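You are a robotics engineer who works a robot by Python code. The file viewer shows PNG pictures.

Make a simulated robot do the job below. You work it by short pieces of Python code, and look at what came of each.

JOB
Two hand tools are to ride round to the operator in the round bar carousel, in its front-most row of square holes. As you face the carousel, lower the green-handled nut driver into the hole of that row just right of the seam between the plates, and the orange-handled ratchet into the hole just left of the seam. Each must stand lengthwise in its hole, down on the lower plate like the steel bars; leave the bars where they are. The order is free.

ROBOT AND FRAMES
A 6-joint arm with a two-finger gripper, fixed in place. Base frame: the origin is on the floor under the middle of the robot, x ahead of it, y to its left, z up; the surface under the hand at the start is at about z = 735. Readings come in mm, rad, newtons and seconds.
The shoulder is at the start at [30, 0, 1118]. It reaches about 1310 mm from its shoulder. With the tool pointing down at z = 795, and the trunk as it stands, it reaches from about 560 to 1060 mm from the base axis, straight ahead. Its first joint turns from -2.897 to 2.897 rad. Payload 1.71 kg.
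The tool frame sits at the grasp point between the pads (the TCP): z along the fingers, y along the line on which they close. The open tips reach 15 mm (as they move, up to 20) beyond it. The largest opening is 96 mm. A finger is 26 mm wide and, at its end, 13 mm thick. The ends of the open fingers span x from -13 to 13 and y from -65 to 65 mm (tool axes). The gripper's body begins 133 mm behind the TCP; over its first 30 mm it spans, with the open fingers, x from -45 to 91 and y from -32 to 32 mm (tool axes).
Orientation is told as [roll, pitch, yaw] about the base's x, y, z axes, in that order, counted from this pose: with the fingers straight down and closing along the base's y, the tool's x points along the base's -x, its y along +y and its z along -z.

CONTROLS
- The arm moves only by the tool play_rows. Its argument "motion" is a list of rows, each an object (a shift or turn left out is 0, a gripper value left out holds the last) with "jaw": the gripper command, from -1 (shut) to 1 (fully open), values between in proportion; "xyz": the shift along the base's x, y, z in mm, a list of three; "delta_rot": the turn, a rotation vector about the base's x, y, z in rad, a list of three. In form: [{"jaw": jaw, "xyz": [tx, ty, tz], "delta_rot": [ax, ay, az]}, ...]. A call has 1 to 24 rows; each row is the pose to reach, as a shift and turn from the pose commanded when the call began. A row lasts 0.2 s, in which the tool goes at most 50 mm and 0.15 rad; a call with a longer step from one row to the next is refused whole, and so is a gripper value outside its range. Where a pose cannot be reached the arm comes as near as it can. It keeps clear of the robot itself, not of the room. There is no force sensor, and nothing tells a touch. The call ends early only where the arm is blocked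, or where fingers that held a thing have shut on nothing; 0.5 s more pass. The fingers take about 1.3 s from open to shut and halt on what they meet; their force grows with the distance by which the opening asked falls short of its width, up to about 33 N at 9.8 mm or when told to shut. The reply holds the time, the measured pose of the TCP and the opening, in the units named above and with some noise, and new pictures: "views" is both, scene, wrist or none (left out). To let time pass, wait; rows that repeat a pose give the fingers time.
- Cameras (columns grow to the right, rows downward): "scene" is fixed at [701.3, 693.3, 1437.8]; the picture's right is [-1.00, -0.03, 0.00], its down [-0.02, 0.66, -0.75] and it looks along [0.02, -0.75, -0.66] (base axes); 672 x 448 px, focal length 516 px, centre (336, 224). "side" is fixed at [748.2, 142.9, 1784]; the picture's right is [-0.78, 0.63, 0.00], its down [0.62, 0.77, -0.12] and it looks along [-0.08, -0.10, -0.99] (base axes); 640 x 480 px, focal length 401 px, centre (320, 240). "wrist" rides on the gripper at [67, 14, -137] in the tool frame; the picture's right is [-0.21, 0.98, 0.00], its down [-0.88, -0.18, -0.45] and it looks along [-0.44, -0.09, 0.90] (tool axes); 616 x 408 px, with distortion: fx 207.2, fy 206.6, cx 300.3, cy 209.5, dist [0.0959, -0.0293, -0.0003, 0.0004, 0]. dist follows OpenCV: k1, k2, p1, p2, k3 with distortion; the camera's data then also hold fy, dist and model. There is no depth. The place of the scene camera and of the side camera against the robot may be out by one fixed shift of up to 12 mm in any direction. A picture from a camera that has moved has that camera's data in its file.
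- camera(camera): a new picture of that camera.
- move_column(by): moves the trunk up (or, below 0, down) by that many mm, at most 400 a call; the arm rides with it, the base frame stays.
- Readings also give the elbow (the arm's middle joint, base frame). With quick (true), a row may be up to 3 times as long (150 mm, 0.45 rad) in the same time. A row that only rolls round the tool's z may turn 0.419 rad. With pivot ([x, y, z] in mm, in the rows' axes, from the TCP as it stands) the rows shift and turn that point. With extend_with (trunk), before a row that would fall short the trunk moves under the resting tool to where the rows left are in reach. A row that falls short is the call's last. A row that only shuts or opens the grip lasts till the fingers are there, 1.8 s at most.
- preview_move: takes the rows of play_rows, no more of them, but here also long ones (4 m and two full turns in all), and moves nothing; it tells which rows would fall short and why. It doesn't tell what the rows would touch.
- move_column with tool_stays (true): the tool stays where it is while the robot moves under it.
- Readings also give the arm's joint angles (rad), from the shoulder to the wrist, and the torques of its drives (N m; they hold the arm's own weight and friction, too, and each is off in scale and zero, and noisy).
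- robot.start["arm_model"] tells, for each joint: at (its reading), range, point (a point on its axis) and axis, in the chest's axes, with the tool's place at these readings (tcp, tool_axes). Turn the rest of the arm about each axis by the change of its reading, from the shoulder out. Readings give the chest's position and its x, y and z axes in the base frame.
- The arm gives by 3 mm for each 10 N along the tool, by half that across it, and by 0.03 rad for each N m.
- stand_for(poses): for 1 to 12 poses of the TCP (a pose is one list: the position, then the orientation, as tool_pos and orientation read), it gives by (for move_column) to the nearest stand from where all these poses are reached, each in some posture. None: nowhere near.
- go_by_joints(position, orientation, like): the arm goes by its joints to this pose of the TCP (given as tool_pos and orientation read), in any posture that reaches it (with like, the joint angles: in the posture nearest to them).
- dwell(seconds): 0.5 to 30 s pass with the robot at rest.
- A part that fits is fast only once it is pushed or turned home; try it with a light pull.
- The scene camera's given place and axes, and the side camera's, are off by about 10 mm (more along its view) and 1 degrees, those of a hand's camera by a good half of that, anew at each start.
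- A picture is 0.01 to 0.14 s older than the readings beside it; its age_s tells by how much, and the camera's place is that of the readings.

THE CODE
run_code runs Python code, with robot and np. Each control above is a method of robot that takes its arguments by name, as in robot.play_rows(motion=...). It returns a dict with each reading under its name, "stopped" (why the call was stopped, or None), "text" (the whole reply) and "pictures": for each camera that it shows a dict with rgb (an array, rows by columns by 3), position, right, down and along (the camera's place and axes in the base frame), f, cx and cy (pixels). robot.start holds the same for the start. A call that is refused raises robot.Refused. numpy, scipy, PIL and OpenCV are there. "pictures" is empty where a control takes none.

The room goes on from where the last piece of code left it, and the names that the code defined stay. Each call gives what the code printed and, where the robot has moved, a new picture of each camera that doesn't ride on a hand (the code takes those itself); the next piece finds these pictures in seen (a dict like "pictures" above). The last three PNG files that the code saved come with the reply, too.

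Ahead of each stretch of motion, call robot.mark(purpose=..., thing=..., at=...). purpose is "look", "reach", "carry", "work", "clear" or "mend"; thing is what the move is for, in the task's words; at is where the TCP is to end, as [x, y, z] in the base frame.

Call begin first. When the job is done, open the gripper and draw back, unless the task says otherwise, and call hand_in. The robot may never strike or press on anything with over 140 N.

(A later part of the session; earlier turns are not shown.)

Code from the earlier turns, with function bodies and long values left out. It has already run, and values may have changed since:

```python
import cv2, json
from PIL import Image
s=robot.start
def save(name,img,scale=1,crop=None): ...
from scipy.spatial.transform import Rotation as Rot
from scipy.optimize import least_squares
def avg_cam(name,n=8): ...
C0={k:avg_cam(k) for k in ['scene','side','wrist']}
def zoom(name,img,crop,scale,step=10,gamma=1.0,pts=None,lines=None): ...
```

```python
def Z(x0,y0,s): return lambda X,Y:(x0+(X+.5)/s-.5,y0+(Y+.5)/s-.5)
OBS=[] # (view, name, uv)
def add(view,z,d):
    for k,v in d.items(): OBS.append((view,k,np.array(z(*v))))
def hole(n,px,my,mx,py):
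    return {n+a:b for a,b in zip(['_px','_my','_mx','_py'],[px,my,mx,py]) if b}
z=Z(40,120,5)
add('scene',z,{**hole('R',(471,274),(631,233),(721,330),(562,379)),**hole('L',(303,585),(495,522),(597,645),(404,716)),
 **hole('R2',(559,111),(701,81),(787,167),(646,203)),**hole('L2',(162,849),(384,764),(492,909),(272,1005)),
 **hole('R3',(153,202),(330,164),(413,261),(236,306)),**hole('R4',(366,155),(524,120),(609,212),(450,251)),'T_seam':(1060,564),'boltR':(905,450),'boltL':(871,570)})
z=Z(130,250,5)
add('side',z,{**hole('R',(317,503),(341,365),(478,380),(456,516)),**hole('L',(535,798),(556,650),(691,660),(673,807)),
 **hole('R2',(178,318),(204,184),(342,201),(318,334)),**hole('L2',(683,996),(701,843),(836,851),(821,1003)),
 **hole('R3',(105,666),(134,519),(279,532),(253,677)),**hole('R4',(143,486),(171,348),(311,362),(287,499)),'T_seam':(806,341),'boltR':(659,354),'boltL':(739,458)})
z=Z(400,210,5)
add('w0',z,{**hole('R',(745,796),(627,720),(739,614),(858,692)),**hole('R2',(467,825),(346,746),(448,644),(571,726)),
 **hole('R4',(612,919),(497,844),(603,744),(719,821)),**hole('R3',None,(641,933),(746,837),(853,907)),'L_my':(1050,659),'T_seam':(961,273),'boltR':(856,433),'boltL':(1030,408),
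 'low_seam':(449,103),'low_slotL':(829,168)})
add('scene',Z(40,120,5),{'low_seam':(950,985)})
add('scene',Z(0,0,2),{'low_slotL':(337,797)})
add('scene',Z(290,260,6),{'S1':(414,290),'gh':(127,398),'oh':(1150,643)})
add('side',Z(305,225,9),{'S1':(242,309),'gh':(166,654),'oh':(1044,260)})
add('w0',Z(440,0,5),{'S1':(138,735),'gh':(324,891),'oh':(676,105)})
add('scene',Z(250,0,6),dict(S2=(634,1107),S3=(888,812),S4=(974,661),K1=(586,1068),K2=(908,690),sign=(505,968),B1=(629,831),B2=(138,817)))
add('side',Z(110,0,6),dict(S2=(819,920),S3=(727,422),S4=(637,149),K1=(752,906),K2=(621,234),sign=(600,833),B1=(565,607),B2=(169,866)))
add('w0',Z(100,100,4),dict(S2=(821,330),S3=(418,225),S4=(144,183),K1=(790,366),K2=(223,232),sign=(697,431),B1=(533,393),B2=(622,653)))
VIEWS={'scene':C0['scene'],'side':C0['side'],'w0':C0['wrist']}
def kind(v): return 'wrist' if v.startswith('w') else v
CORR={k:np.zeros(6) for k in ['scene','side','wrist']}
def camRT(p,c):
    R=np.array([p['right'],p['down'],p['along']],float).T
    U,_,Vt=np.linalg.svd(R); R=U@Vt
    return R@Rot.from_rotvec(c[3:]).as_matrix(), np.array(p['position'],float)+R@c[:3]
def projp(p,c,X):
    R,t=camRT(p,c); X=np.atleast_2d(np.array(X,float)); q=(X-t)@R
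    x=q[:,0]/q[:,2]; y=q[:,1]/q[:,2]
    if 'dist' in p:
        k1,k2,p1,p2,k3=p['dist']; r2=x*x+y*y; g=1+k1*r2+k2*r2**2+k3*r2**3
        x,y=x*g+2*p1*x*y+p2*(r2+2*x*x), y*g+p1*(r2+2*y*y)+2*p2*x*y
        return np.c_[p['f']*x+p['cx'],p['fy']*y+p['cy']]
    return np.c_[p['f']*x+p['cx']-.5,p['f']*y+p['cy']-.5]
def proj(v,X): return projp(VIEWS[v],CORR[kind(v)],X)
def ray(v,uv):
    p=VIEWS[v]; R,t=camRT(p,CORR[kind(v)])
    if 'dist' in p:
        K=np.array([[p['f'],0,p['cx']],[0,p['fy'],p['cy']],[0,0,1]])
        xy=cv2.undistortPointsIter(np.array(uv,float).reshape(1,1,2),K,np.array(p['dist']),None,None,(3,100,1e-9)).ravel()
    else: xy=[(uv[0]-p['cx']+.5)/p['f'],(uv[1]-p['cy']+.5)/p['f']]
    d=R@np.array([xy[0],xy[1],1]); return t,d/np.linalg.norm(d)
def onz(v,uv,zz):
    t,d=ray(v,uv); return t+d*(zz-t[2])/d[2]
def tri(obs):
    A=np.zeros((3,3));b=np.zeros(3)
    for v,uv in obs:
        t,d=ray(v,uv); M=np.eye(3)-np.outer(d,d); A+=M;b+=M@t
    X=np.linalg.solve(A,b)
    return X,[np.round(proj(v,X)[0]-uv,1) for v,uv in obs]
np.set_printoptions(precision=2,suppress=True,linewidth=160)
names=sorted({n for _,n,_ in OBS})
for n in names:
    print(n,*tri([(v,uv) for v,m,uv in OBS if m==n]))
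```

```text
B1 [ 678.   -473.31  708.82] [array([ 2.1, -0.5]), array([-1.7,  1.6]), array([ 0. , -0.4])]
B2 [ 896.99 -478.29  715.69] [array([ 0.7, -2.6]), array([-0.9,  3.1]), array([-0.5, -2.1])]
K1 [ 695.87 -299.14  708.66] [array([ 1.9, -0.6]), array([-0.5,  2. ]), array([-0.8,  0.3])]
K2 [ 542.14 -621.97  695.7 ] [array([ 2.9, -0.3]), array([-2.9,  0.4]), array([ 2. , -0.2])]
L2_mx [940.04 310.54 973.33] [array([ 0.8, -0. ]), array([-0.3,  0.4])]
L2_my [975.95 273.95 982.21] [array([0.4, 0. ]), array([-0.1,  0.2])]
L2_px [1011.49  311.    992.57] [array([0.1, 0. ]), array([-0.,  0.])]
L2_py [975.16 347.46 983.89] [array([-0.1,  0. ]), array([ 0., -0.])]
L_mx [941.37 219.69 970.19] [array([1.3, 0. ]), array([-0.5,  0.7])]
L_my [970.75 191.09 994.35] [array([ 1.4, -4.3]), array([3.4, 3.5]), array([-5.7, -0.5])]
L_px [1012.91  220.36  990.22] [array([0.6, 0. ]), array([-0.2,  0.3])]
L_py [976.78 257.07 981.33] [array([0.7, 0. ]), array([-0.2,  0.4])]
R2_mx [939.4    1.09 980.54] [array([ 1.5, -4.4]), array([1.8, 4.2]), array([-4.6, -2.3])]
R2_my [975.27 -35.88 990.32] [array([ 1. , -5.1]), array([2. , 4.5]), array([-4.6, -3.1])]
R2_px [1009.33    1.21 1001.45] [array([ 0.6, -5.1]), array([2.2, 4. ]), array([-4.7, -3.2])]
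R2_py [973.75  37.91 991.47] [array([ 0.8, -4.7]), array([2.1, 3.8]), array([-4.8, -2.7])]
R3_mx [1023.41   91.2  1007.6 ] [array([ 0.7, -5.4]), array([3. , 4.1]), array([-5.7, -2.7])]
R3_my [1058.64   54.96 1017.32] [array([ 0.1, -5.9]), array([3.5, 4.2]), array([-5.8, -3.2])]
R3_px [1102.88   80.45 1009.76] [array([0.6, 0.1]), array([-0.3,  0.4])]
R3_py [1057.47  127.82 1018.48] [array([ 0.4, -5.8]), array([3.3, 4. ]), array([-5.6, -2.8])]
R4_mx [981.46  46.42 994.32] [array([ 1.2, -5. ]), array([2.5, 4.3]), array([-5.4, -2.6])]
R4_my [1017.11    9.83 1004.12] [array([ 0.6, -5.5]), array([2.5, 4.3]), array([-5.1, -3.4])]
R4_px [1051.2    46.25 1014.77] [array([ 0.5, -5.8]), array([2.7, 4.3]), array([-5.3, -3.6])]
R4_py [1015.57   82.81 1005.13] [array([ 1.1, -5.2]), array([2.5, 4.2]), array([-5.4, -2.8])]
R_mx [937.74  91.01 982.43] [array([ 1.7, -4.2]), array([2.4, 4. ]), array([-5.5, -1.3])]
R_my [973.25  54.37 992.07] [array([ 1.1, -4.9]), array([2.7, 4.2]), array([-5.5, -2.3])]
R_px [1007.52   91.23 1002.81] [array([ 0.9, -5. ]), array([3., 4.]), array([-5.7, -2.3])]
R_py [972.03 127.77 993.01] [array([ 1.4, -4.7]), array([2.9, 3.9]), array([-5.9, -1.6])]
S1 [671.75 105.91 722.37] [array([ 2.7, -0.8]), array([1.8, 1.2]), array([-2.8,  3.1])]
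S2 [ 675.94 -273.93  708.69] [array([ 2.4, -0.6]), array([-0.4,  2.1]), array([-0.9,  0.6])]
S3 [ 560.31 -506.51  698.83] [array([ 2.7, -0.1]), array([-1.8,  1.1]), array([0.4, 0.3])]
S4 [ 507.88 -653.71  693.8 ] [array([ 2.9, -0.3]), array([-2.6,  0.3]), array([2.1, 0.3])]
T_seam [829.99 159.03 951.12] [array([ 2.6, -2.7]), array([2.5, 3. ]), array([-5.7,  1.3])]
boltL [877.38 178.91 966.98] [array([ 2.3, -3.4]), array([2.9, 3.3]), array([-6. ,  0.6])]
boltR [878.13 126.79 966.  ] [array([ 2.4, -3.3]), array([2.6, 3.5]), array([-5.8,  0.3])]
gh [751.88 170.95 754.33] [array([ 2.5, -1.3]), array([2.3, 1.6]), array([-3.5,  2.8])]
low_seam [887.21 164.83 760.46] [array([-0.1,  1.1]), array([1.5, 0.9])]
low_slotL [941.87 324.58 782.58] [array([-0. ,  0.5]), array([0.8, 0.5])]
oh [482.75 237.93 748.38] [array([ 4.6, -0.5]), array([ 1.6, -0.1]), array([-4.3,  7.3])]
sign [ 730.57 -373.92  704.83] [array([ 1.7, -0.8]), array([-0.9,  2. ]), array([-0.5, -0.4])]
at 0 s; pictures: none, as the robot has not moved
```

```python
def Rtool(o): return Rot.from_euler('xyz',o).as_matrix()@np.diag([-1.,1,-1])
FIX=[] # view, known 3D point, uv, sigma px
R0=Rtool(s['orientation']); P0=np.array(s['tool_pos'])
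FIX.append(('scene',P0+R0@np.array([0,57,12]),np.array(Z(250,0,6)(1011,272)),2.0))
FIX.append(('scene',P0+R0@np.array([0,-52,13]),np.array(Z(250,0,6)(972,140)),2.0))
FIX.append(('side',P0+R0@np.array([0,60,10]),np.array(Z(110,0,6)(1018,490)),2.5))
PT={}
VC={}
def BA(extra=None,verbose=True):
    global PT
    names=[n for n in sorted({n for _,n,_ in OBS}) if sum(m==n for _,m,_ in OBS)>1]
    idx={n:i for i,n in enumerate(names)}
    X0=np.array([tri([(v,uv) for v,m,uv in OBS if m==n])[0] for n in names])
    ks=['scene','side','wrist']
    byv={}
    for v,n,uv in OBS:
        if n in idx: byv.setdefault(v,[]).append((idx[n],uv))
    byv={v:(np.array([a for a,b in l]),np.array([b for a,b in l])) for v,l in byv.items()}
    def res(x):
        c={k:x[6*i:6*i+6] for i,k in enumerate(ks)}; X=x[18:].reshape(-1,3); r=[]
        for v,(ii,uv) in byv.items(): r+=list(((projp(VIEWS[v],c[kind(v)],X[ii])-uv)/0.35).ravel())
        for v,P,uv,sg in FIX: r+=list((projp(VIEWS[v],c[kind(v)],P)[0]-uv)/sg)
        for k in ks:
            sg=np.array([9,9,12,.012,.012,.012]) if k!='wrist' else np.array([3.5,3.5,5,.007,.007,.007])
            r+=list(c[k]/sg)
        if extra: r+=list(extra({n:X[i] for n,i in idx.items()}))
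        return np.array(r)
    x0=np.r_[np.concatenate([CORR[k] for k in ks]),X0.ravel()]
    sol=least_squares(res,x0,x_scale=np.r_[np.tile([1,1,1,.001,.001,.001],3),np.ones(X0.size)],loss='soft_l1',f_scale=2)
    for i,k in enumerate(ks): CORR[k]=sol.x[6*i:6*i+6]
    PT={n:sol.x[18:].reshape(-1,3)[i] for n,i in idx.items()}
    cov=np.linalg.pinv(sol.jac.T@sol.jac); sd=np.sqrt(np.diag(cov))
    for i,k in enumerate(ks): print(k,CORR[k][:3],np.degrees(CORR[k][3:]),'sd',sd[6*i:6*i+3],np.degrees(sd[6*i+3:6*i+6]))
    print('cost',sol.cost,len(sol.fun)-len(x0))
    if verbose:
        for n,i in idx.items(): print(n,PT[n],'sd',sd[18+3*i:21+3*i],[ (v,np.round(np.linalg.norm(proj(v,PT[n])[0]-uv),1).item()) for v,m,uv in OBS if m==n])
BA()
def plane(P):
    P=np.array(P);c=P.mean(0);n=np.linalg.svd(P-c)[2][2]; n*=np.sign(n[2]); return c,n,(P-c)@n
print(plane([PT[n] for n in PT if n[0] in 'RLT']))
print(plane([PT[n] for n in ['S1','S2','S3','K1','K2']]))
```

```text
scene [14.   -3.86 -8.52] [ 0.62 -0.01  0.63] sd [5.4  5.47 8.74] [0.28 0.28 0.33]
side [ 1.48  0.25 -1.46] [ 0.33  0.29 -0.38] sd [4.31 4.52 7.09] [0.28 0.3  0.32]
wrist [0.71 0.35 4.23] [ 0.18 -0.16  0.4 ] sd [3.04 2.1  2.54] [0.3  0.28 0.3 ]
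cost 21.83411627356962 106
B1 [ 667.28 -459.39  738.38] sd [3.26 5.1  5.43] [('scene', 0.2), ('side', 0.2), ('w0', 0.2)]
B2 [ 881.08 -468.42  740.05] sd [4.37 5.43 5.62] [('scene', 0.2), ('side', 0.2), ('w0', 0.2)]
K1 [ 685.62 -294.56  731.94] sd [3.18 4.15 5.21] [('scene', 0.0), ('side', 0.1), ('w0', 0.1)]
K2 [ 536.28 -597.94  730.74] sd [3.5  6.38 5.93] [('scene', 0.1), ('side', 0.4), ('w0', 0.3)]
L2_mx [927.27 308.62 989.36] sd [5.04 5.59 4.43] [('scene', 0.1), ('side', 0.1)]
L2_my [962.1  272.67 999.66] sd [5.17 5.39 4.38] [('scene', 0.1), ('side', 0.1)]
L2_px [ 997.26  309.24 1009.69] sd [5.52 5.71 4.52] [('scene', 0.0), ('side', 0.0)]
L2_py [961.85 345.11 999.6 ] sd [5.39 5.91 4.57] [('scene', 0.1), ('side', 0.1)]
L_mx [928.02 219.28 988.45] sd [4.78 4.98 4.22] [('scene', 0.1), ('side', 0.2)]
L_my [962.94 183.59 999.06] sd [4.92 4.79 4.13] [('scene', 0.1), ('side', 0.1), ('w0', 0.1)]
L_px [ 997.85  220.26 1009.55] sd [5.28 5.11 4.32] [('scene', 0.0), ('side', 0.0)]
L_py [962.87 256.09 999.21] sd [5.13 5.28 4.34] [('scene', 0.0), ('side', 0.0)]
R2_mx [929.19  -4.91 988.05] sd [4.28 3.85 3.77] [('scene', 0.1), ('side', 0.1), ('w0', 0.0)]
R2_my [964.44 -41.23 998.17] sd [4.5  3.85 3.78] [('scene', 0.1), ('side', 0.3), ('w0', 0.2)]
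R2_px [ 998.9    -4.84 1008.45] sd [4.83 4.03 3.89] [('scene', 0.3), ('side', 0.4), ('w0', 0.1)]
R2_py [963.79  31.33 998.21] sd [4.61 4.05 3.87] [('scene', 0.3), ('side', 0.6), ('w0', 0.4)]
R3_mx [1014.24   84.41 1013.46] sd [5.1  4.39 4.04] [('scene', 0.0), ('side', 0.0), ('w0', 0.0)]
R3_my [1048.85   48.64 1023.5 ] sd [5.33 4.34 4.07] [('scene', 0.2), ('side', 0.6), ('w0', 0.3)]
R3_px [1083.66   84.87 1033.95] sd [5.69 4.61 4.27] [('scene', 0.1), ('side', 0.1)]
R3_py [1048.77  120.86 1023.78] sd [5.45 4.65 4.18] [('scene', 0.1), ('side', 0.2), ('w0', 0.2)]
R4_mx [ 971.76   40.03 1000.98] sd [4.68 4.1  3.89] [('scene', 0.1), ('side', 0.2), ('w0', 0.1)]
R4_my [1006.81    3.87 1011.06] sd [4.91 4.07 3.91] [('scene', 0.1), ('side', 0.2), ('w0', 0.0)]
R4_px [1041.38   39.94 1021.09] sd [5.25 4.29 4.04] [('scene', 0.0), ('side', 0.1), ('w0', 0.2)]
R4_py [1006.39   76.01 1011.1 ] sd [5.03 4.33 4.01] [('scene', 0.2), ('side', 0.5), ('w0', 0.2)]
R_mx [928.74  84.02 988.6 ] sd [4.44 4.19 3.89] [('scene', 0.2), ('side', 0.2), ('w0', 0.0)]
R_my [963.59  47.89 998.66] sd [4.63 4.11 3.89] [('scene', 0.1), ('side', 0.3), ('w0', 0.1)]
R_px [ 998.39   84.36 1008.7 ] sd [4.97 4.35 4.01] [('scene', 0.1), ('side', 0.0), ('w0', 0.2)]
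R_py [963.41 120.66 998.59] sd [4.78 4.44 4.01] [('scene', 0.1), ('side', 0.2), ('w0', 0.1)]
S1 [664.41 100.67 732.95] sd [3.68 4.39 5.2 ] [('scene', 0.1), ('side', 0.1), ('w0', 0.0)]
S2 [ 666.41 -270.33  731.14] sd [3.13 4.04 5.18] [('scene', 0.2), ('side', 0.2), ('w0', 0.0)]
S3 [ 553.8  -489.11  731.13] sd [3.22 5.33 5.57] [('scene', 0.1), ('side', 0.2), ('w0', 0.2)]
S4 [ 503.53 -627.11  729.9 ] sd [3.64 6.7  6.07] [('scene', 0.1), ('side', 0.2), ('w0', 0.2)]
T_seam [821.99 151.58 956.74] sd [3.92 4.37 3.93] [('scene', 0.1), ('side', 0.3), ('w0', 0.1)]
boltL [869.48 171.48 972.16] sd [4.25 4.56 3.99] [('scene', 0.1), ('side', 0.0), ('w0', 0.1)]
boltR [869.67 119.53 971.93] sd [4.12 4.25 3.89] [('scene', 0.2), ('side', 0.0), ('w0', 0.2)]
gh [744.28 164.9  763.04] sd [4.05 4.74 5.12] [('scene', 0.1), ('side', 0.2), ('w0', 0.2)]
low_seam [879.62 152.18 768.49] sd [4.74 4.86 5.25] [('w0', 0.7), ('scene', 0.3)]
low_slotL [936.61 312.03 785.88] sd [5.5  5.94 5.51] [('w0', 0.4), ('scene', 0.2)]
oh [477.48 233.98 755.76] sd [4.   5.13 5.2 ] [('scene', 0.1), ('side', 0.1), ('w0', 0.1)]
sign [ 718.94 -366.1   730.37] sd [3.36 4.55 5.34] [('scene', 0.1), ('side', 0.2), ('w0', 0.1)]
(array([ 978.18,  123.29, 1003.11]), array([-0.28, -0.01,  0.96]), array([ 0.22,  0.43, -0.11,  0.05, -0.38,  0.11,  0.08, -0.12,  0.14,  0.05, -0.05, -0.12, -0.07, -0.05, -0.08, -0.15,  0.23,  0.17, -0.19, -0.06,  0.3 ,
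        0.28, -0.14, -0.14, -0.39]))
(array([ 621.3 , -310.25,  731.58]), array([ 0., -0.,  1.]), array([ 0.06, -0.51,  0.06,  0.38,  0.01]))
at 0 s; pictures: none, as the robot has not moved
```

```python
zs=Z(290,260,6); zi=Z(305,225,9); zw=Z(440,0,5)
def t3(a,b,c):
    o=[(v,np.array(zz(*p))) for v,zz,p in [('scene',zs,a),('side',zi,b),('w0',zw,c)] if p]
    return tri(o)
G={}
for n,a,b,c in [('g_butt',(77,440),(141,697),(306,908)),('g_neck',(460,426),(406,441),(320,690)),('g_tip',(909,412),(711,144),(348,345)),
   ('o_butt',(1199,670),(1083,236),(660,75)),('o_neck',(784,641),(778,440),(555,405)),('o_headc',(483,616),(549,592),(478,632)),('o_drive',(485,565),(549,594),(536,636)),('o_end',(418,612),(497,626),None)]:
    G[n],r=t3(a,b,c); print(n,G[n],r)
print(np.linalg.norm(G['g_butt']-G['g_tip']),np.linalg.norm(G['o_butt']-G['o_end']))
c,nrm,_=plane([PT[n] for n in PT if n[0] in 'RLT']); print(nrm*1000)
for n in ['low_seam','low_slotL']: print((PT[n]-c)@nrm)
def ony(v,uv,y):
    t,d=ray(v,uv); return t+d*(y-t[1])/d[1]
for p in [(210,847),(470,894)]:
    X=ony('scene',Z(40,120,5)(*p),152); print(X,(X-c)@nrm)
zoom('a.png',C0['scene']['rgb'],(0,200,250,448),5,20,0.6)
zoom('b.png',C0['wrist']['rgb'],(270,240,470,408),6,20,0.6)
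zoom('c.png',C0['side']['rgb'],(0,180,260,480),4,20,0.9)
```

```text
g_butt [757.79 169.82 750.49] [array([0.4, 0. ]), array([-0. ,  0.1]), array([-0.1,  0.2])]
g_neck [654.18 160.02 747.19] [array([-1. , -0.5]), array([-0.5,  0.3]), array([ 0.6, -1.6])]
g_tip [527.74 148.94 740.77] [array([-1.1, -0.3]), array([0.1, 0.1]), array([ 0.3, -1.2])]
o_butt [464.27 235.98 747.28] [array([-0.4, -0.2]), array([-0.8,  0.5]), array([ 1. , -2.1])]
o_neck [568.24 226.55 742.93] [array([0.6, 0.2]), array([-0.1, -0. ]), array([-0. ,  0.4])]
o_headc [647.97 219.37 742.8 ] [array([-0.1, -0.1]), array([-0.2,  0.1]), array([ 0.2, -0.4])]
o_drive [648.76 219.   765.35] [array([-0.4, -0.2]), array([ 0.5, -0. ]), array([-0.5,  0.3])]
o_end [665.02 217.67 741.35] [array([-0.,  0.]), array([ 0., -0.])]
231.19122524357527 201.6656909588711
[-283.19   -5.46  959.05]
-197.25742343369518
-197.58632430061698
[1107.24  152.    833.68] -199.19510085724423
[1029.55  152.    812.25] -197.7494254564484
at 0 s; pictures: a.png, b.png, c.png
```

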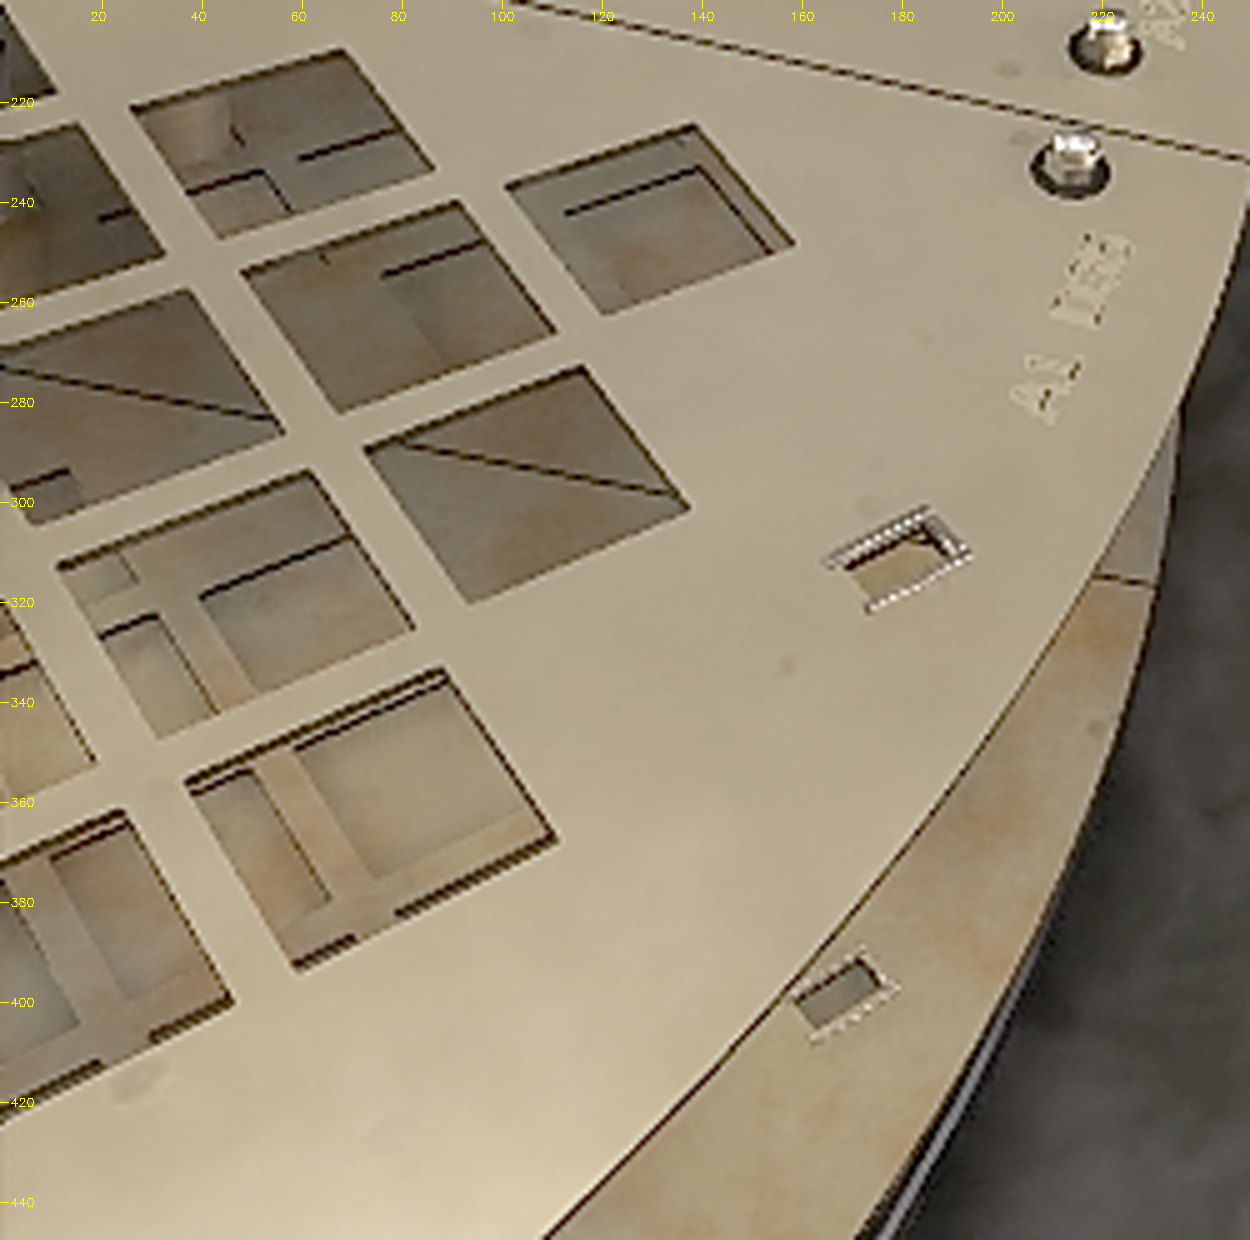

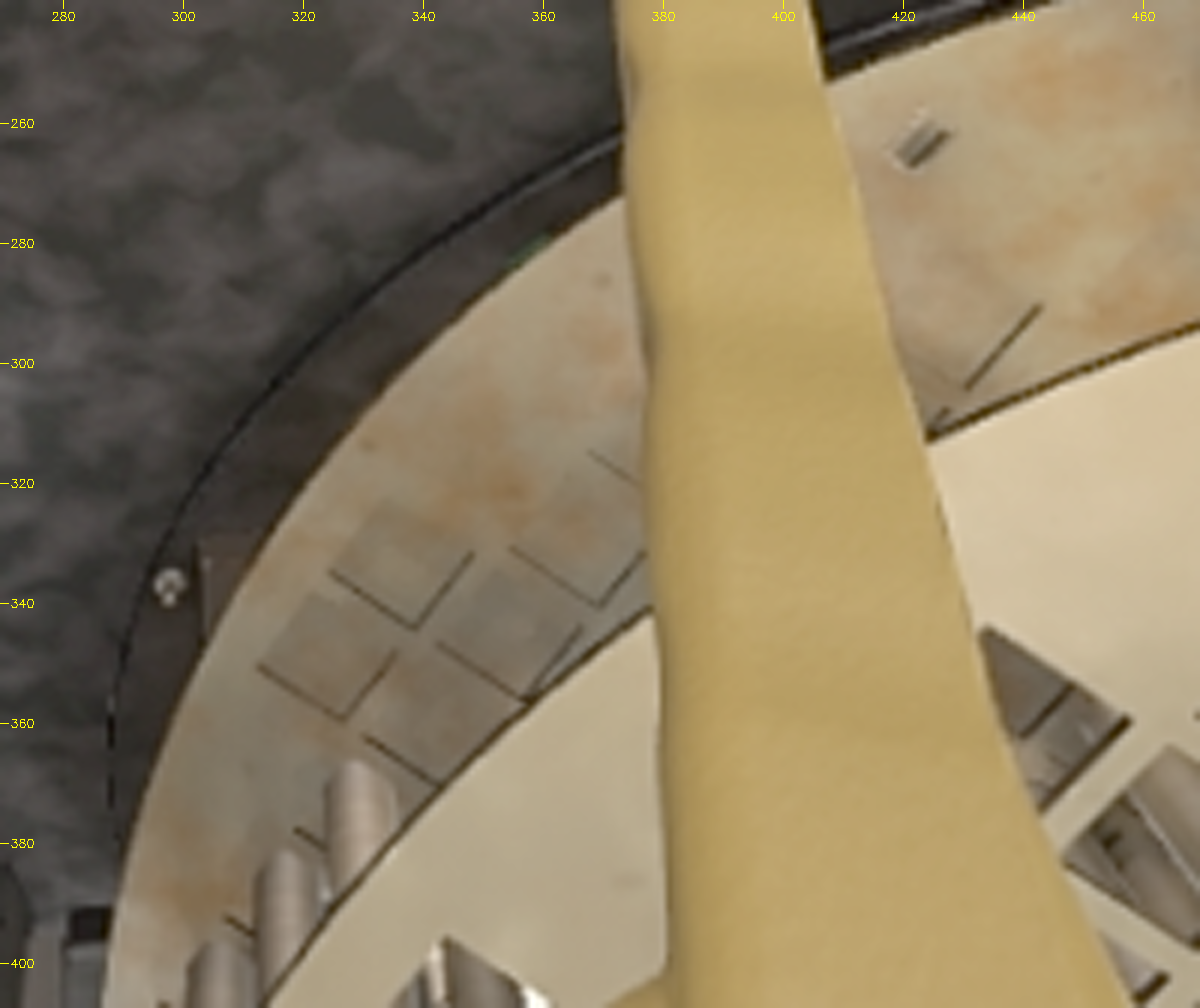

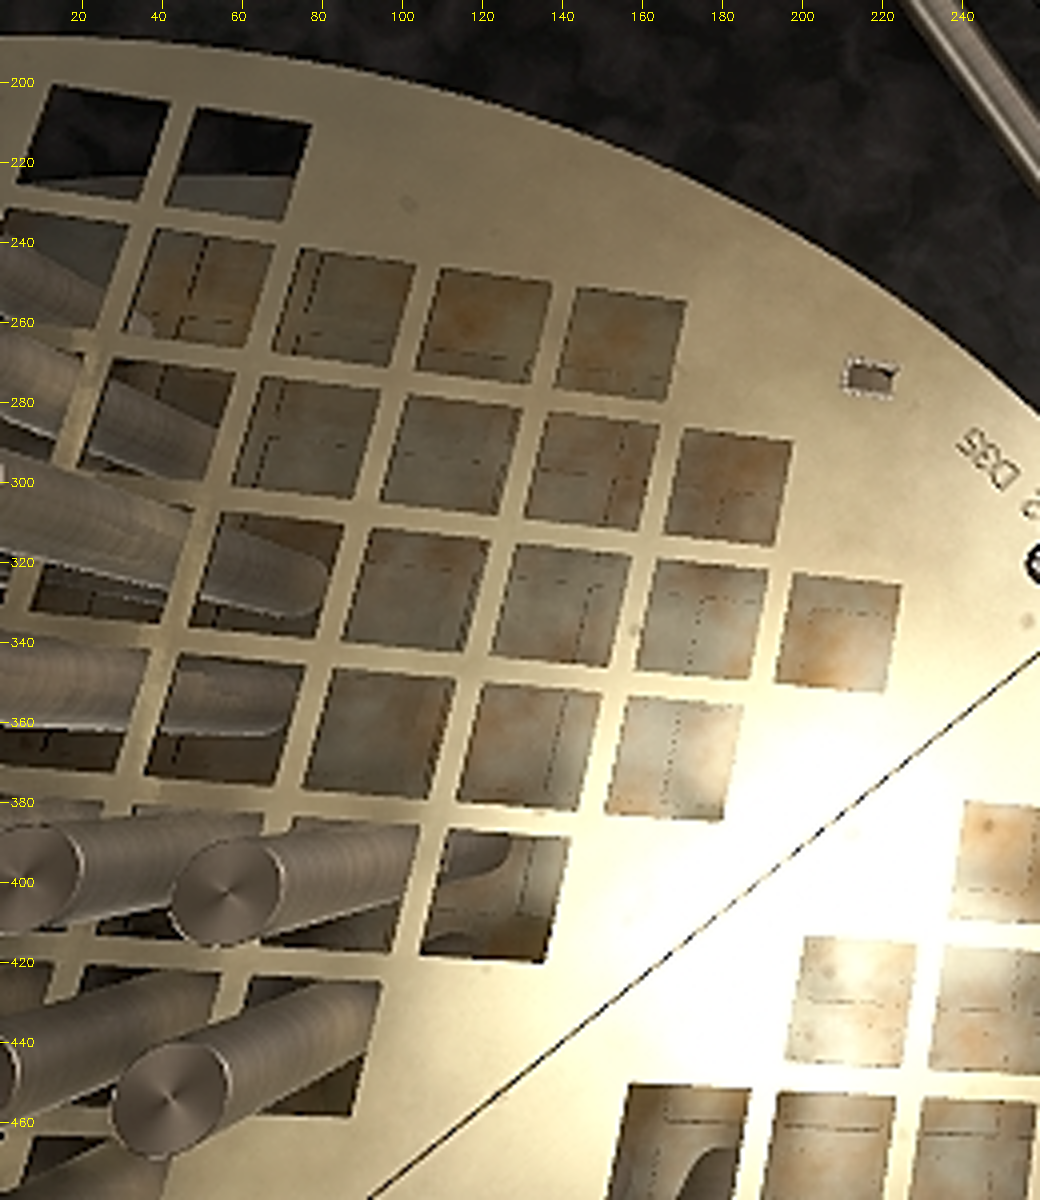

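```python
from scipy.ndimage import map_coordinates
def onplane(v,uv,c,n):
    t,d=ray(v,uv); return t+d*((c-t)@n)/(d@n)
def ortho(v,o,ex,ey,xr,yr,ppm=4,gamma=.7,grid=10):
    xs=np.arange(xr[0],xr[1],1/ppm); ys=np.arange(yr[0],yr[1],1/ppm)
    XX,YY=np.meshgrid(xs,ys); P=np.array(o)+XX.reshape(-1,1)*np.array(ex)+YY.reshape(-1,1)*np.array(ey)
    uv=proj(v,P).astype(np.float32)
    im=cv2.remap(VIEWS[v]['rgb'],uv[:,0].reshape(XX.shape),uv[:,1].reshape(XX.shape),cv2.INTER_CUBIC)
    im=(255*(im/255.)**gamma).astype(np.uint8).copy()
    for x in range(int(np.ceil(xr[0]/grid))*grid,int(xr[1]),grid):
        X=int((x-xr[0])*ppm); cv2.putText(im,str(x),(X-10,12),0,.35,(255,255,0),1)
        for y in range(int(np.ceil(yr[0]/grid))*grid,int(yr[1]),grid):
            Y=int((y-yr[0])*ppm); cv2.circle(im,(X,Y),1,(0,255,255),-1)
    for y in range(int(np.ceil(yr[0]/grid))*grid,int(yr[1]),grid):
        cv2.putText(im,str(y),(0,int((y-yr[0])*ppm)+4),0,.35,(255,255,0),1)
    return im
unit=lambda v:np.array(v,float)/np.linalg.norm(v)
def plateframe():
    global nrm,eu,ev,HR,HL
    c,nrm,_=plane([PT[n] for n in PT if n[0] in 'RLT'])
    HR=np.mean([PT['R_'+k] for k in ['px','py','mx','my']],0); HL=np.mean([PT['L_'+k] for k in ['px','py','mx','my']],0)
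    ev=unit(HL-HR); ev=unit(ev-nrm*(ev@nrm)); eu=np.cross(ev,nrm)
    print('HR',HR,'HL',HL,'n',nrm*1000,'eu',eu*1000)
plateframe()
rim=[onplane('side',Z(0,0,2)(*p),HR,nrm) for p in [(5,377),(200,399),(400,478),(582,636),(680,797),(722,950)]]
q=np.array([[(p-HR)@eu,(p-HR)@ev] for p in rim])
sol=least_squares(lambda x:np.hypot(q[:,0]-x[0],q[:,1]-x[1])-x[2],[300,70,450]); print(sol.x,sol.fun,'rim dist',sol.x[2]-np.hypot(*sol.x[:2]))
RIM=sol.x
bt,r=tri([('side',np.array(Z(0,180,4)(226,891))),('scene',np.array(Z(0,0,2)(19,50)))]); print('bar top',bt,r,[(bt-HR)@e for e in (eu,ev,nrm)])
print('deck edge',onz('scene',zs(1230,700),733),onz('scene',zs(1100,170),733))
ims=[]
for a,b in [('g_butt','g_tip'),('o_butt','o_end')]:
    ex=unit(G[b]-G[a])
    for v in ['scene','side']:
        d=unit(G[a]-ray(v,(0,0))[0]); ey=unit(np.cross(d,ex))
        ims.append(ortho(v,G[a],ex,ey,(-15,245),(-27,27),5))
Image.fromarray(np.vstack(ims)).save('a.png')
```

```text
HR [963.53  84.23 998.64] HL [962.92 219.81 999.07] n [-283.19   -5.46  959.05] eu [959.05   3.43 283.21]
[505.38  70.85 653.36] [ 0.24  0.18 -0.82 -0.79  2.84 -1.65] rim dist 143.0374670438169
bar top [1120.43   39.26 1210.08] [array([ 0.2, -0.3]), array([-0.4, -0.1])] [np.float64(210.20683648067555), np.float64(-44.82661403440028), np.float64(158.5971567831114)]
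deck edge [452.9  235.77 733.  ] [453.39  50.62 733.  ]
at 0 s; pictures: a.png
```

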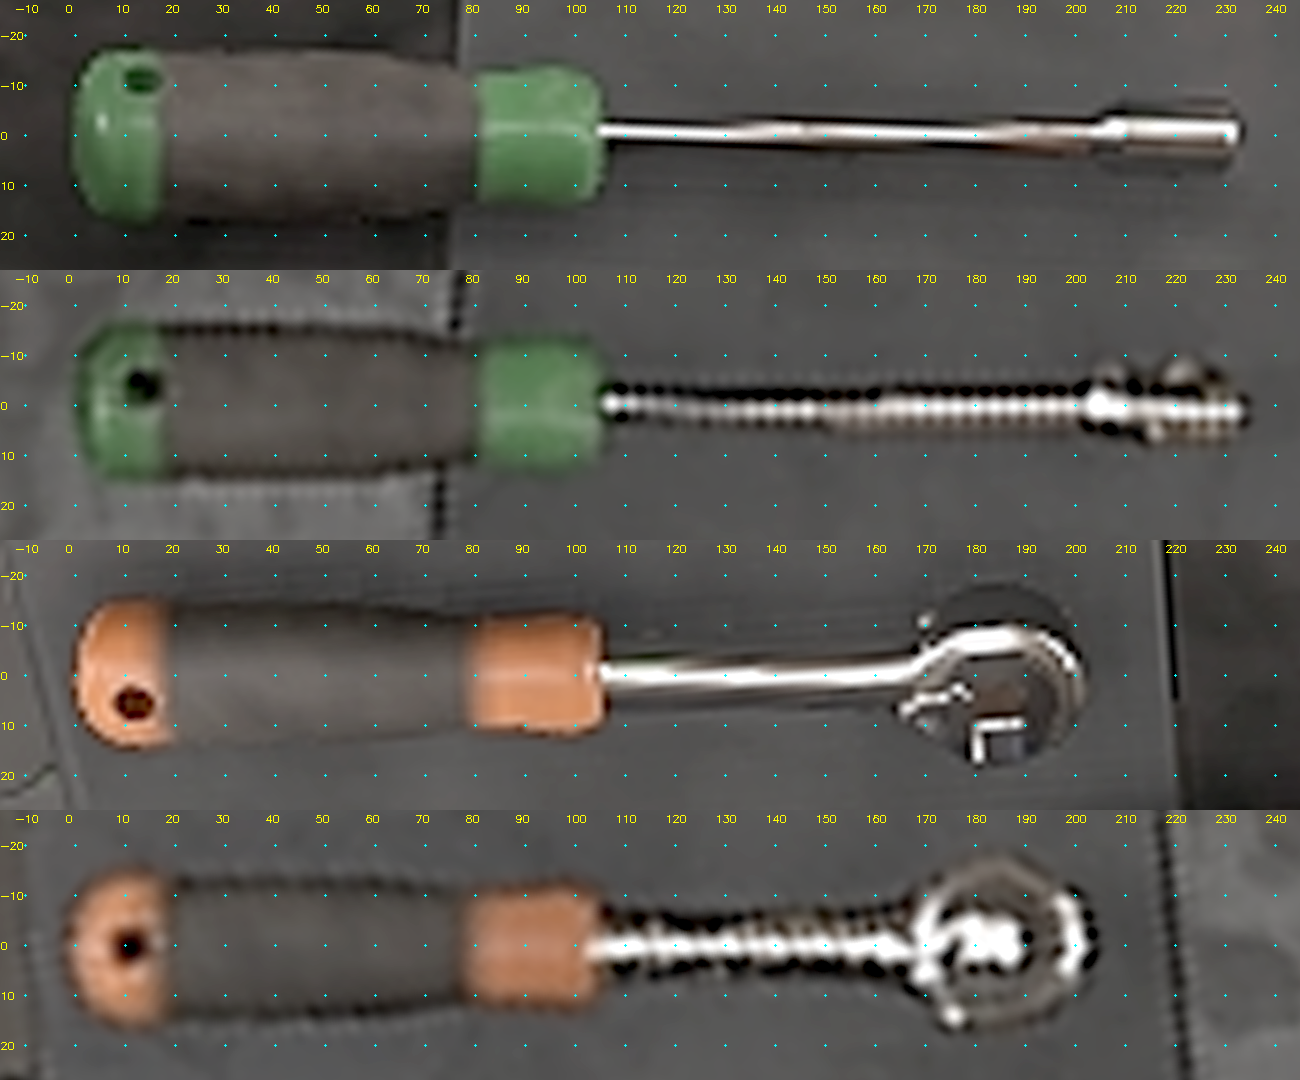

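```python
D0=np.diag([-1.,1,-1])
def ori(R): return Rot.from_matrix(R@D0).as_euler('xyz')
def Rz(a): return Rot.from_euler('z',a,degrees=True).as_matrix()
def Ry(a): return Rot.from_euler('y',a,degrees=True).as_matrix()
def Rx(a): return Rot.from_euler('x',a,degrees=True).as_matrix()
def pose(p,R): return [float(x) for x in list(p)+list(ori(R))]
# lying bar's length
e1=onz('side',Z(0,0,2)(432,312),748); e2=onz('side',Z(130,250,5)(822,83),748); print('bar',e1,e2,np.linalg.norm(e1-e2))
K={}
K['g_pick']=pose([747,169,757],Rz(5)@D0)
K['g_pre']=pose(HR+245*nrm,Rz(5)@Ry(-98)@D0)
K['g_in']=pose(HR+18*nrm-15*eu,Rz(5)@Ry(-98)@D0)
for al in [30,45,60]:
    K[f'o_pick{al}']=pose([472,235,756],Rz(-5)@Ry(-al)@D0)
    for az in [90,-90,-135,180]:
        Rr=Ry(-16.4)@Rz(az)@Ry(90-al)@D0
        K[f'o_pre{al}_{az}']=pose(HL+225*nrm,Rr); K[f'o_in{al}_{az}']=pose(HL+20*nrm,Rr)
for k,v in K.items():
    r=robot.stand_for(poses=[v]); print(k,r['text'].replace('\n',' | '))
r=robot.stand_for(poses=[K[k] for k in ['g_pick','g_pre','g_in','o_pick45','o_pre45_180','o_in45_180']]); print(r)
```

```text
bar [ 735.49 -307.88  748.  ] [753.64  55.73 748.  ] 364.06735552932366
g_pick by: 0.0
g_pre by: 0.0
g_in by: 0.0
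o_pick30 by: -200.0
o_pre30_90 by: 100.0
o_in30_90 by: 0.0
o_pre30_-90 by: 100.0
o_in30_-90 by: 0.0
o_pre30_-135 by: 0.0
o_in30_-135 by: 0.0
o_pre30_180 by: 0.0
o_in30_180 by: 0.0
o_pick45 by: None
o_pre45_90 by: 100.0
o_in45_90 by: 0.0
o_pre45_-90 by: 100.0
o_in45_-90 by: 0.0
o_pre45_-135 by: 0.0
o_in45_-135 by: 0.0
o_pre45_180 by: 0.0
o_in45_180 by: 0.0
o_pick60 by: None
o_pre60_90 by: 100.0
o_in60_90 by: 0.0
o_pre60_-90 by: 100.0
o_in60_-90 by: 0.0
o_pre60_-135 by: 0.0
o_in60_-135 by: 0.0
o_pre60_180 by: 0.0
o_in60_180 by: 0.0
{'stopped': None, 'text': 'by: None', 'by': None, 'pictures': {}}
at 0 s; pictures: scene, side
```

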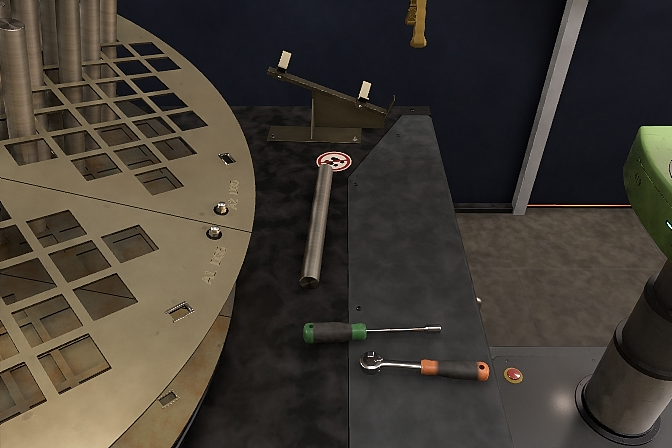

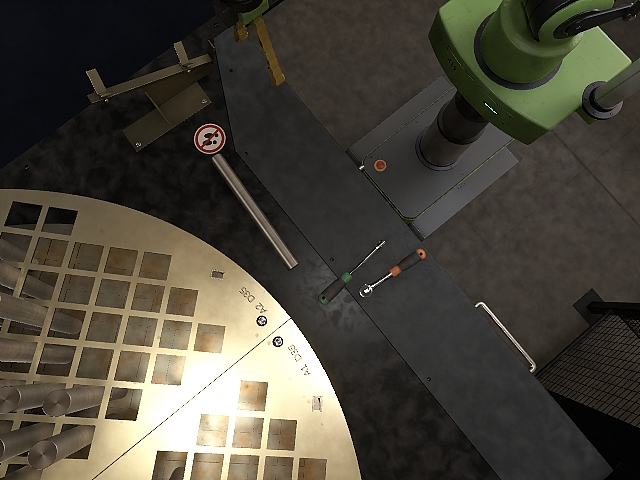

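```python
ex=unit(e2-e1); ey=np.cross([0,0,-1],ex)
ims=[np.hstack([ortho(v,e1,ex,ey,(-30,50),(-30,30),7),ortho(v,e1,ex,ey,(320,400),(-30,30),7)]) for v in ['side','w0','scene']]
Image.fromarray(np.vstack(ims)).save('a.png')
ims=[ortho(v,HR-197.3*nrm,eu,-ev,(-120,240),(-260,120),2,grid=20) for v in ['scene','w0']]
Image.fromarray(np.hstack(ims)).save('b.png')
ims=[ortho(v,HR+158.6*nrm,eu,-ev,(170,250),(5,85),7) for v in ['scene','side']]
Image.fromarray(np.hstack(ims)).save('c.png')
for al in [0,15,25,30,33,36,39,42]:
    for roll in [0,180]:
        r=robot.stand_for(poses=[pose([472,235,756],Rz(-5)@Ry(-al)@Rz(roll)@D0)]); print(al,roll,r['by'])
```

```text
0 0 -100.0
0 180 -100.0
15 0 -200.0
15 180 -200.0
25 0 -200.0
25 180 -200.0
30 0 -200.0
30 180 -200.0
33 0 -200.0
33 180 -200.0
36 0 -200.0
36 180 -200.0
39 0 -200.0
39 180 -200.0
42 0 -200.0
42 180 -200.0
at 0 s; pictures: scene, side, a.png, b.png, c.png
```

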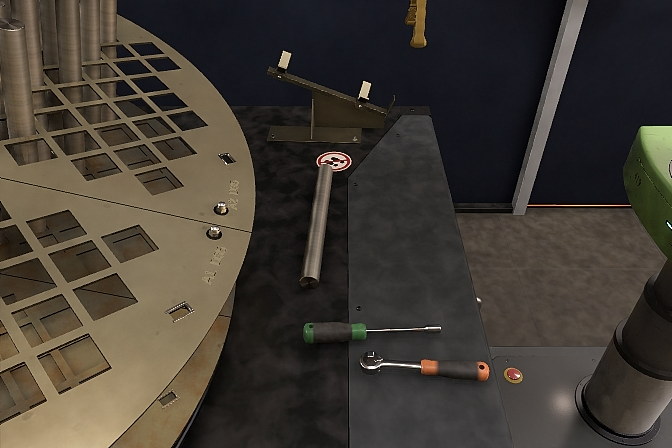

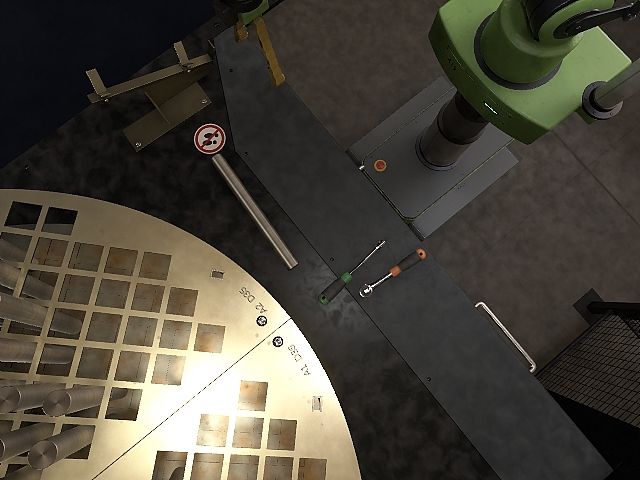

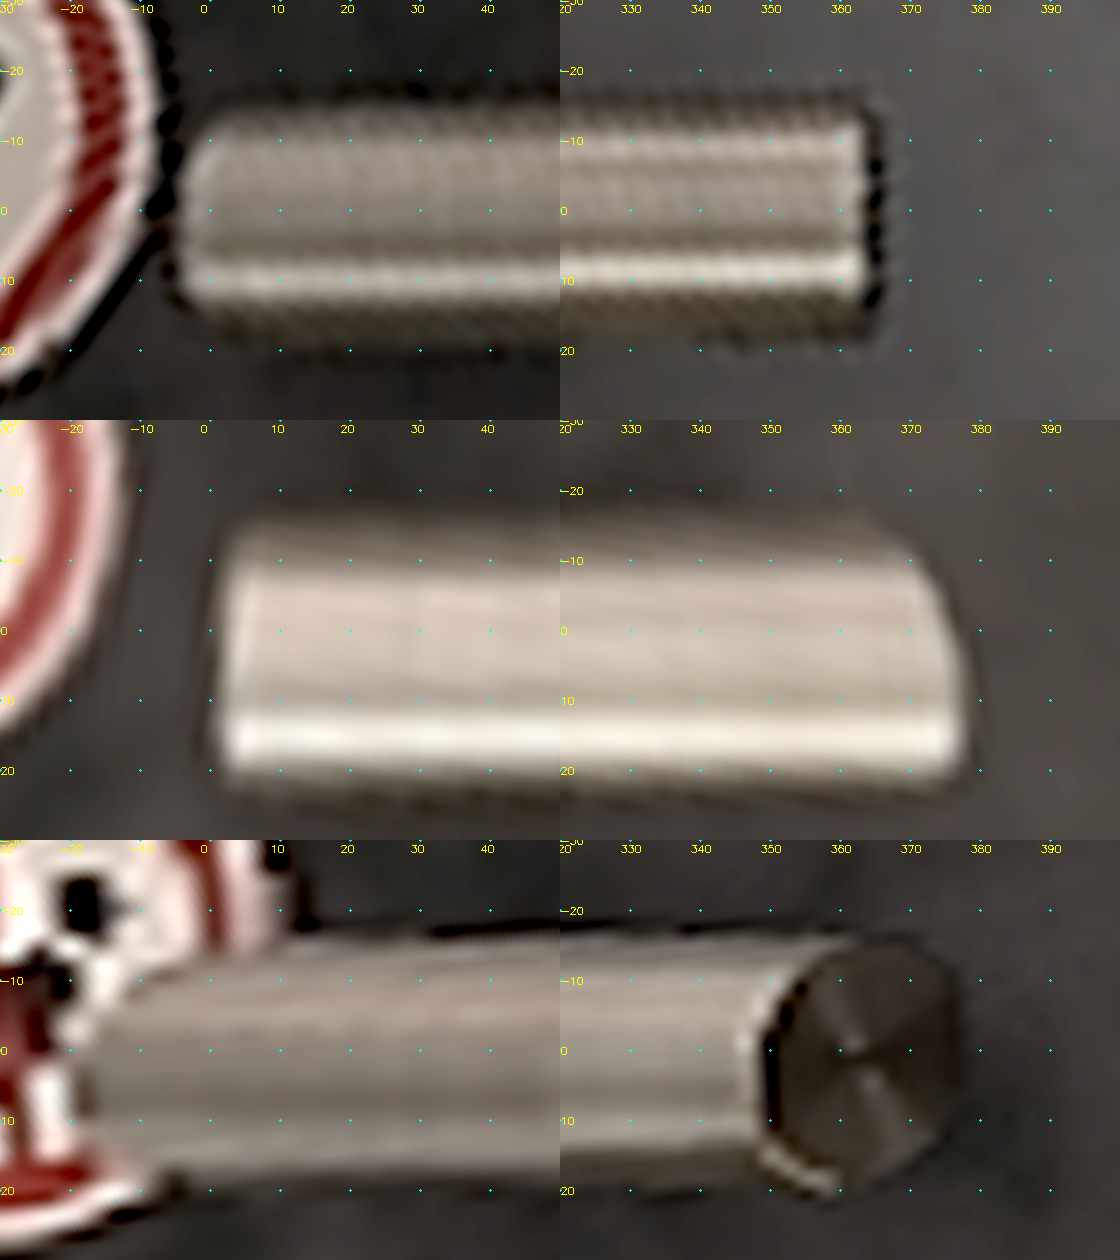

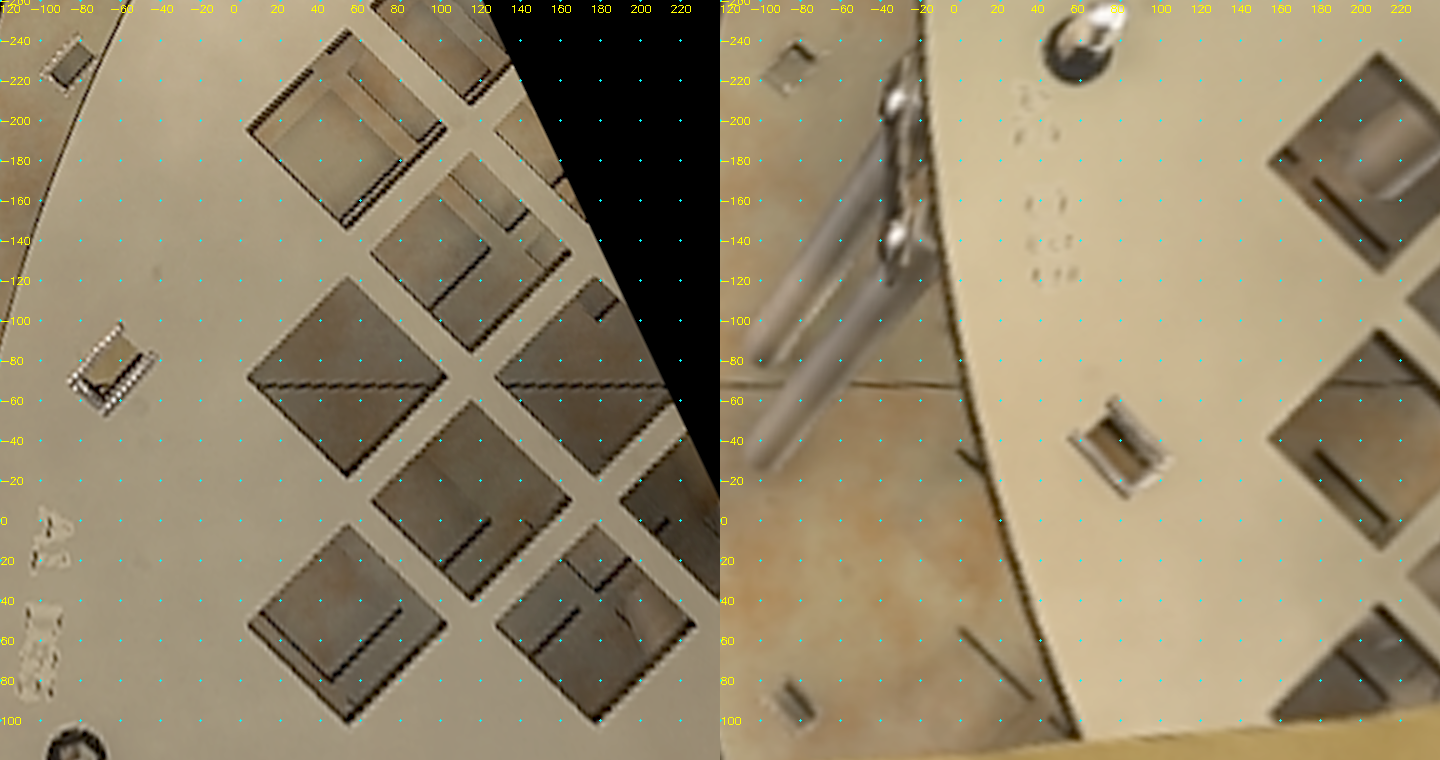

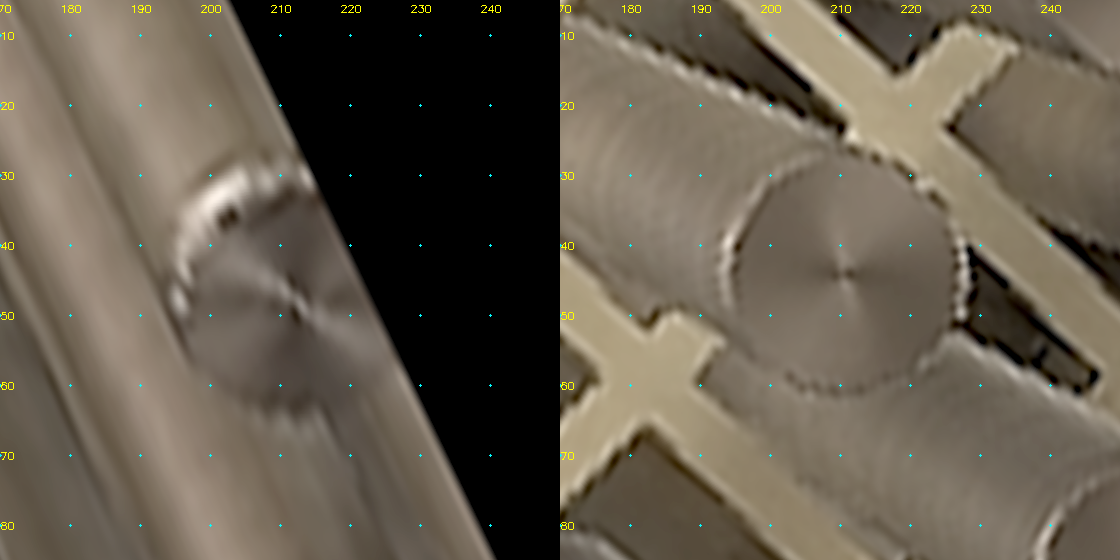

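```python
from scipy.spatial.transform import Slerp
from scipy.interpolate import CubicSpline, PchipInterpolator
CP=np.array(s['tool_pos'],float); CR=D0.copy()
jw=lambda gap:float(np.clip(2*gap/96.-1,-1,1))
def mkrows(path):
    rows=[]
    for p,R,j in path:
        r={'xyz':[float(x) for x in (np.array(p)-CP)],'delta_rot':[float(x) for x in Rot.from_matrix(R@CR.T).as_rotvec()]}
        if j is not None: r['jaw']=float(j)
        rows.append(r)
    return rows
def steps(path):
    ps=[CP]+[np.array(p) for p,_,_ in path]; Rs=[CR]+[R for _,R,_ in path]
    return np.array([np.linalg.norm(b-a) for a,b in zip(ps,ps[1:])]),np.array([Rot.from_matrix(b@a.T).magnitude() for a,b in zip(Rs,Rs[1:])])
LAST=None
def play(path,views=None):
    global CP,CR,LAST
    kw={'views':views} if views else {}
    r=robot.play_rows(motion=mkrows(path),**kw); LAST=r
    print(r['text'])
    if r['stopped'] is None: CP=np.array(path[-1][0],float); CR=path[-1][1].copy()
    else: print('STOPPED',r['stopped'])
    print('err',np.array(r['tool_pos'])-CP,np.degrees(Rot.from_matrix(Rtool(r['orientation'])@CR.T).as_rotvec()))
    return r
def ease(n,a=.3):
    t=np.arange(1,n+1)/n; v=1/(1-a)
    return np.where(t<a,v*t*t/(2*a),np.where(t>1-a,1-v*(1-t)**2/(2*a),v*(t-a/2)))
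def bez(pts,u):
    pts=[np.array(p,float) for p in pts]
    while len(pts)>1: pts=[a*(1-u)+b*u for a,b in zip(pts,pts[1:])]
    return pts[0]
def curve(pts,R,n,j0=None,j1=None):
    sl=Slerp([0,1],Rot.from_matrix([CR,R]))
    return [(bez([CP]+list(pts),u),sl(min(u,1)).as_matrix(),None if j1 is None else j0+(j1-j0)*u) for u in ease(n)]
POSES={}
def snap(tag,n=4):
    for k in ['scene','side','wrist']:
        VIEWS[{'scene':'sc','side':'si','wrist':'w'}[k]+tag]=avg_cam(k,n)
    POSES[tag]=(np.array(LAST['tool_pos']),Rtool(LAST['orientation']),LAST['finger_gap'])
def kind(v): return 'wrist' if v.startswith('w') else ('scene' if v.startswith('sc') else 'side')
path=curve([(660,20,1060),(720,160,950),(735,168,850)],Rz(5.2)@D0,18,1,jw(64))
print(steps(path))
pv=robot.preview_move(motion=mkrows(path)); print(pv['text'])
robot.mark(purpose='reach',thing='green-handled nut driver',at=[747,169,757])
r=play(path); snap('1')
save('a.png',VIEWS['w1']['rgb'],2); zoom('b.png',VIEWS['sc1']['rgb'],(200,0,440,360),3,20,.7)
```

```text
(array([ 6.57, 19.46, 31.58, 42.43, 51.56, 56.72, 53.02, 48.6 , 44.37, 40.33, 36.53, 33.03, 29.48, 22.91, 16.77, 11.53,  6.78,  2.24]), array([0.  , 0.  , 0.  , 0.  , 0.01, 0.01, 0.01, 0.01, 0.01, 0.01, 0.01, 0.01, 0.01, 0.01, 0.  , 0.  , 0.  , 0.  ]))
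every row is in reach
Traceback (most recent call last):
  File "code11", line 46, in <module>
    r=play(path); snap('1')
  File "code11", line 20, in play
    r=robot.play_rows(motion=mkrows(path),**kw); LAST=r
Refused: row 5 steps farther than a row can; nothing moved
at 0 s; pictures: scene, side
```

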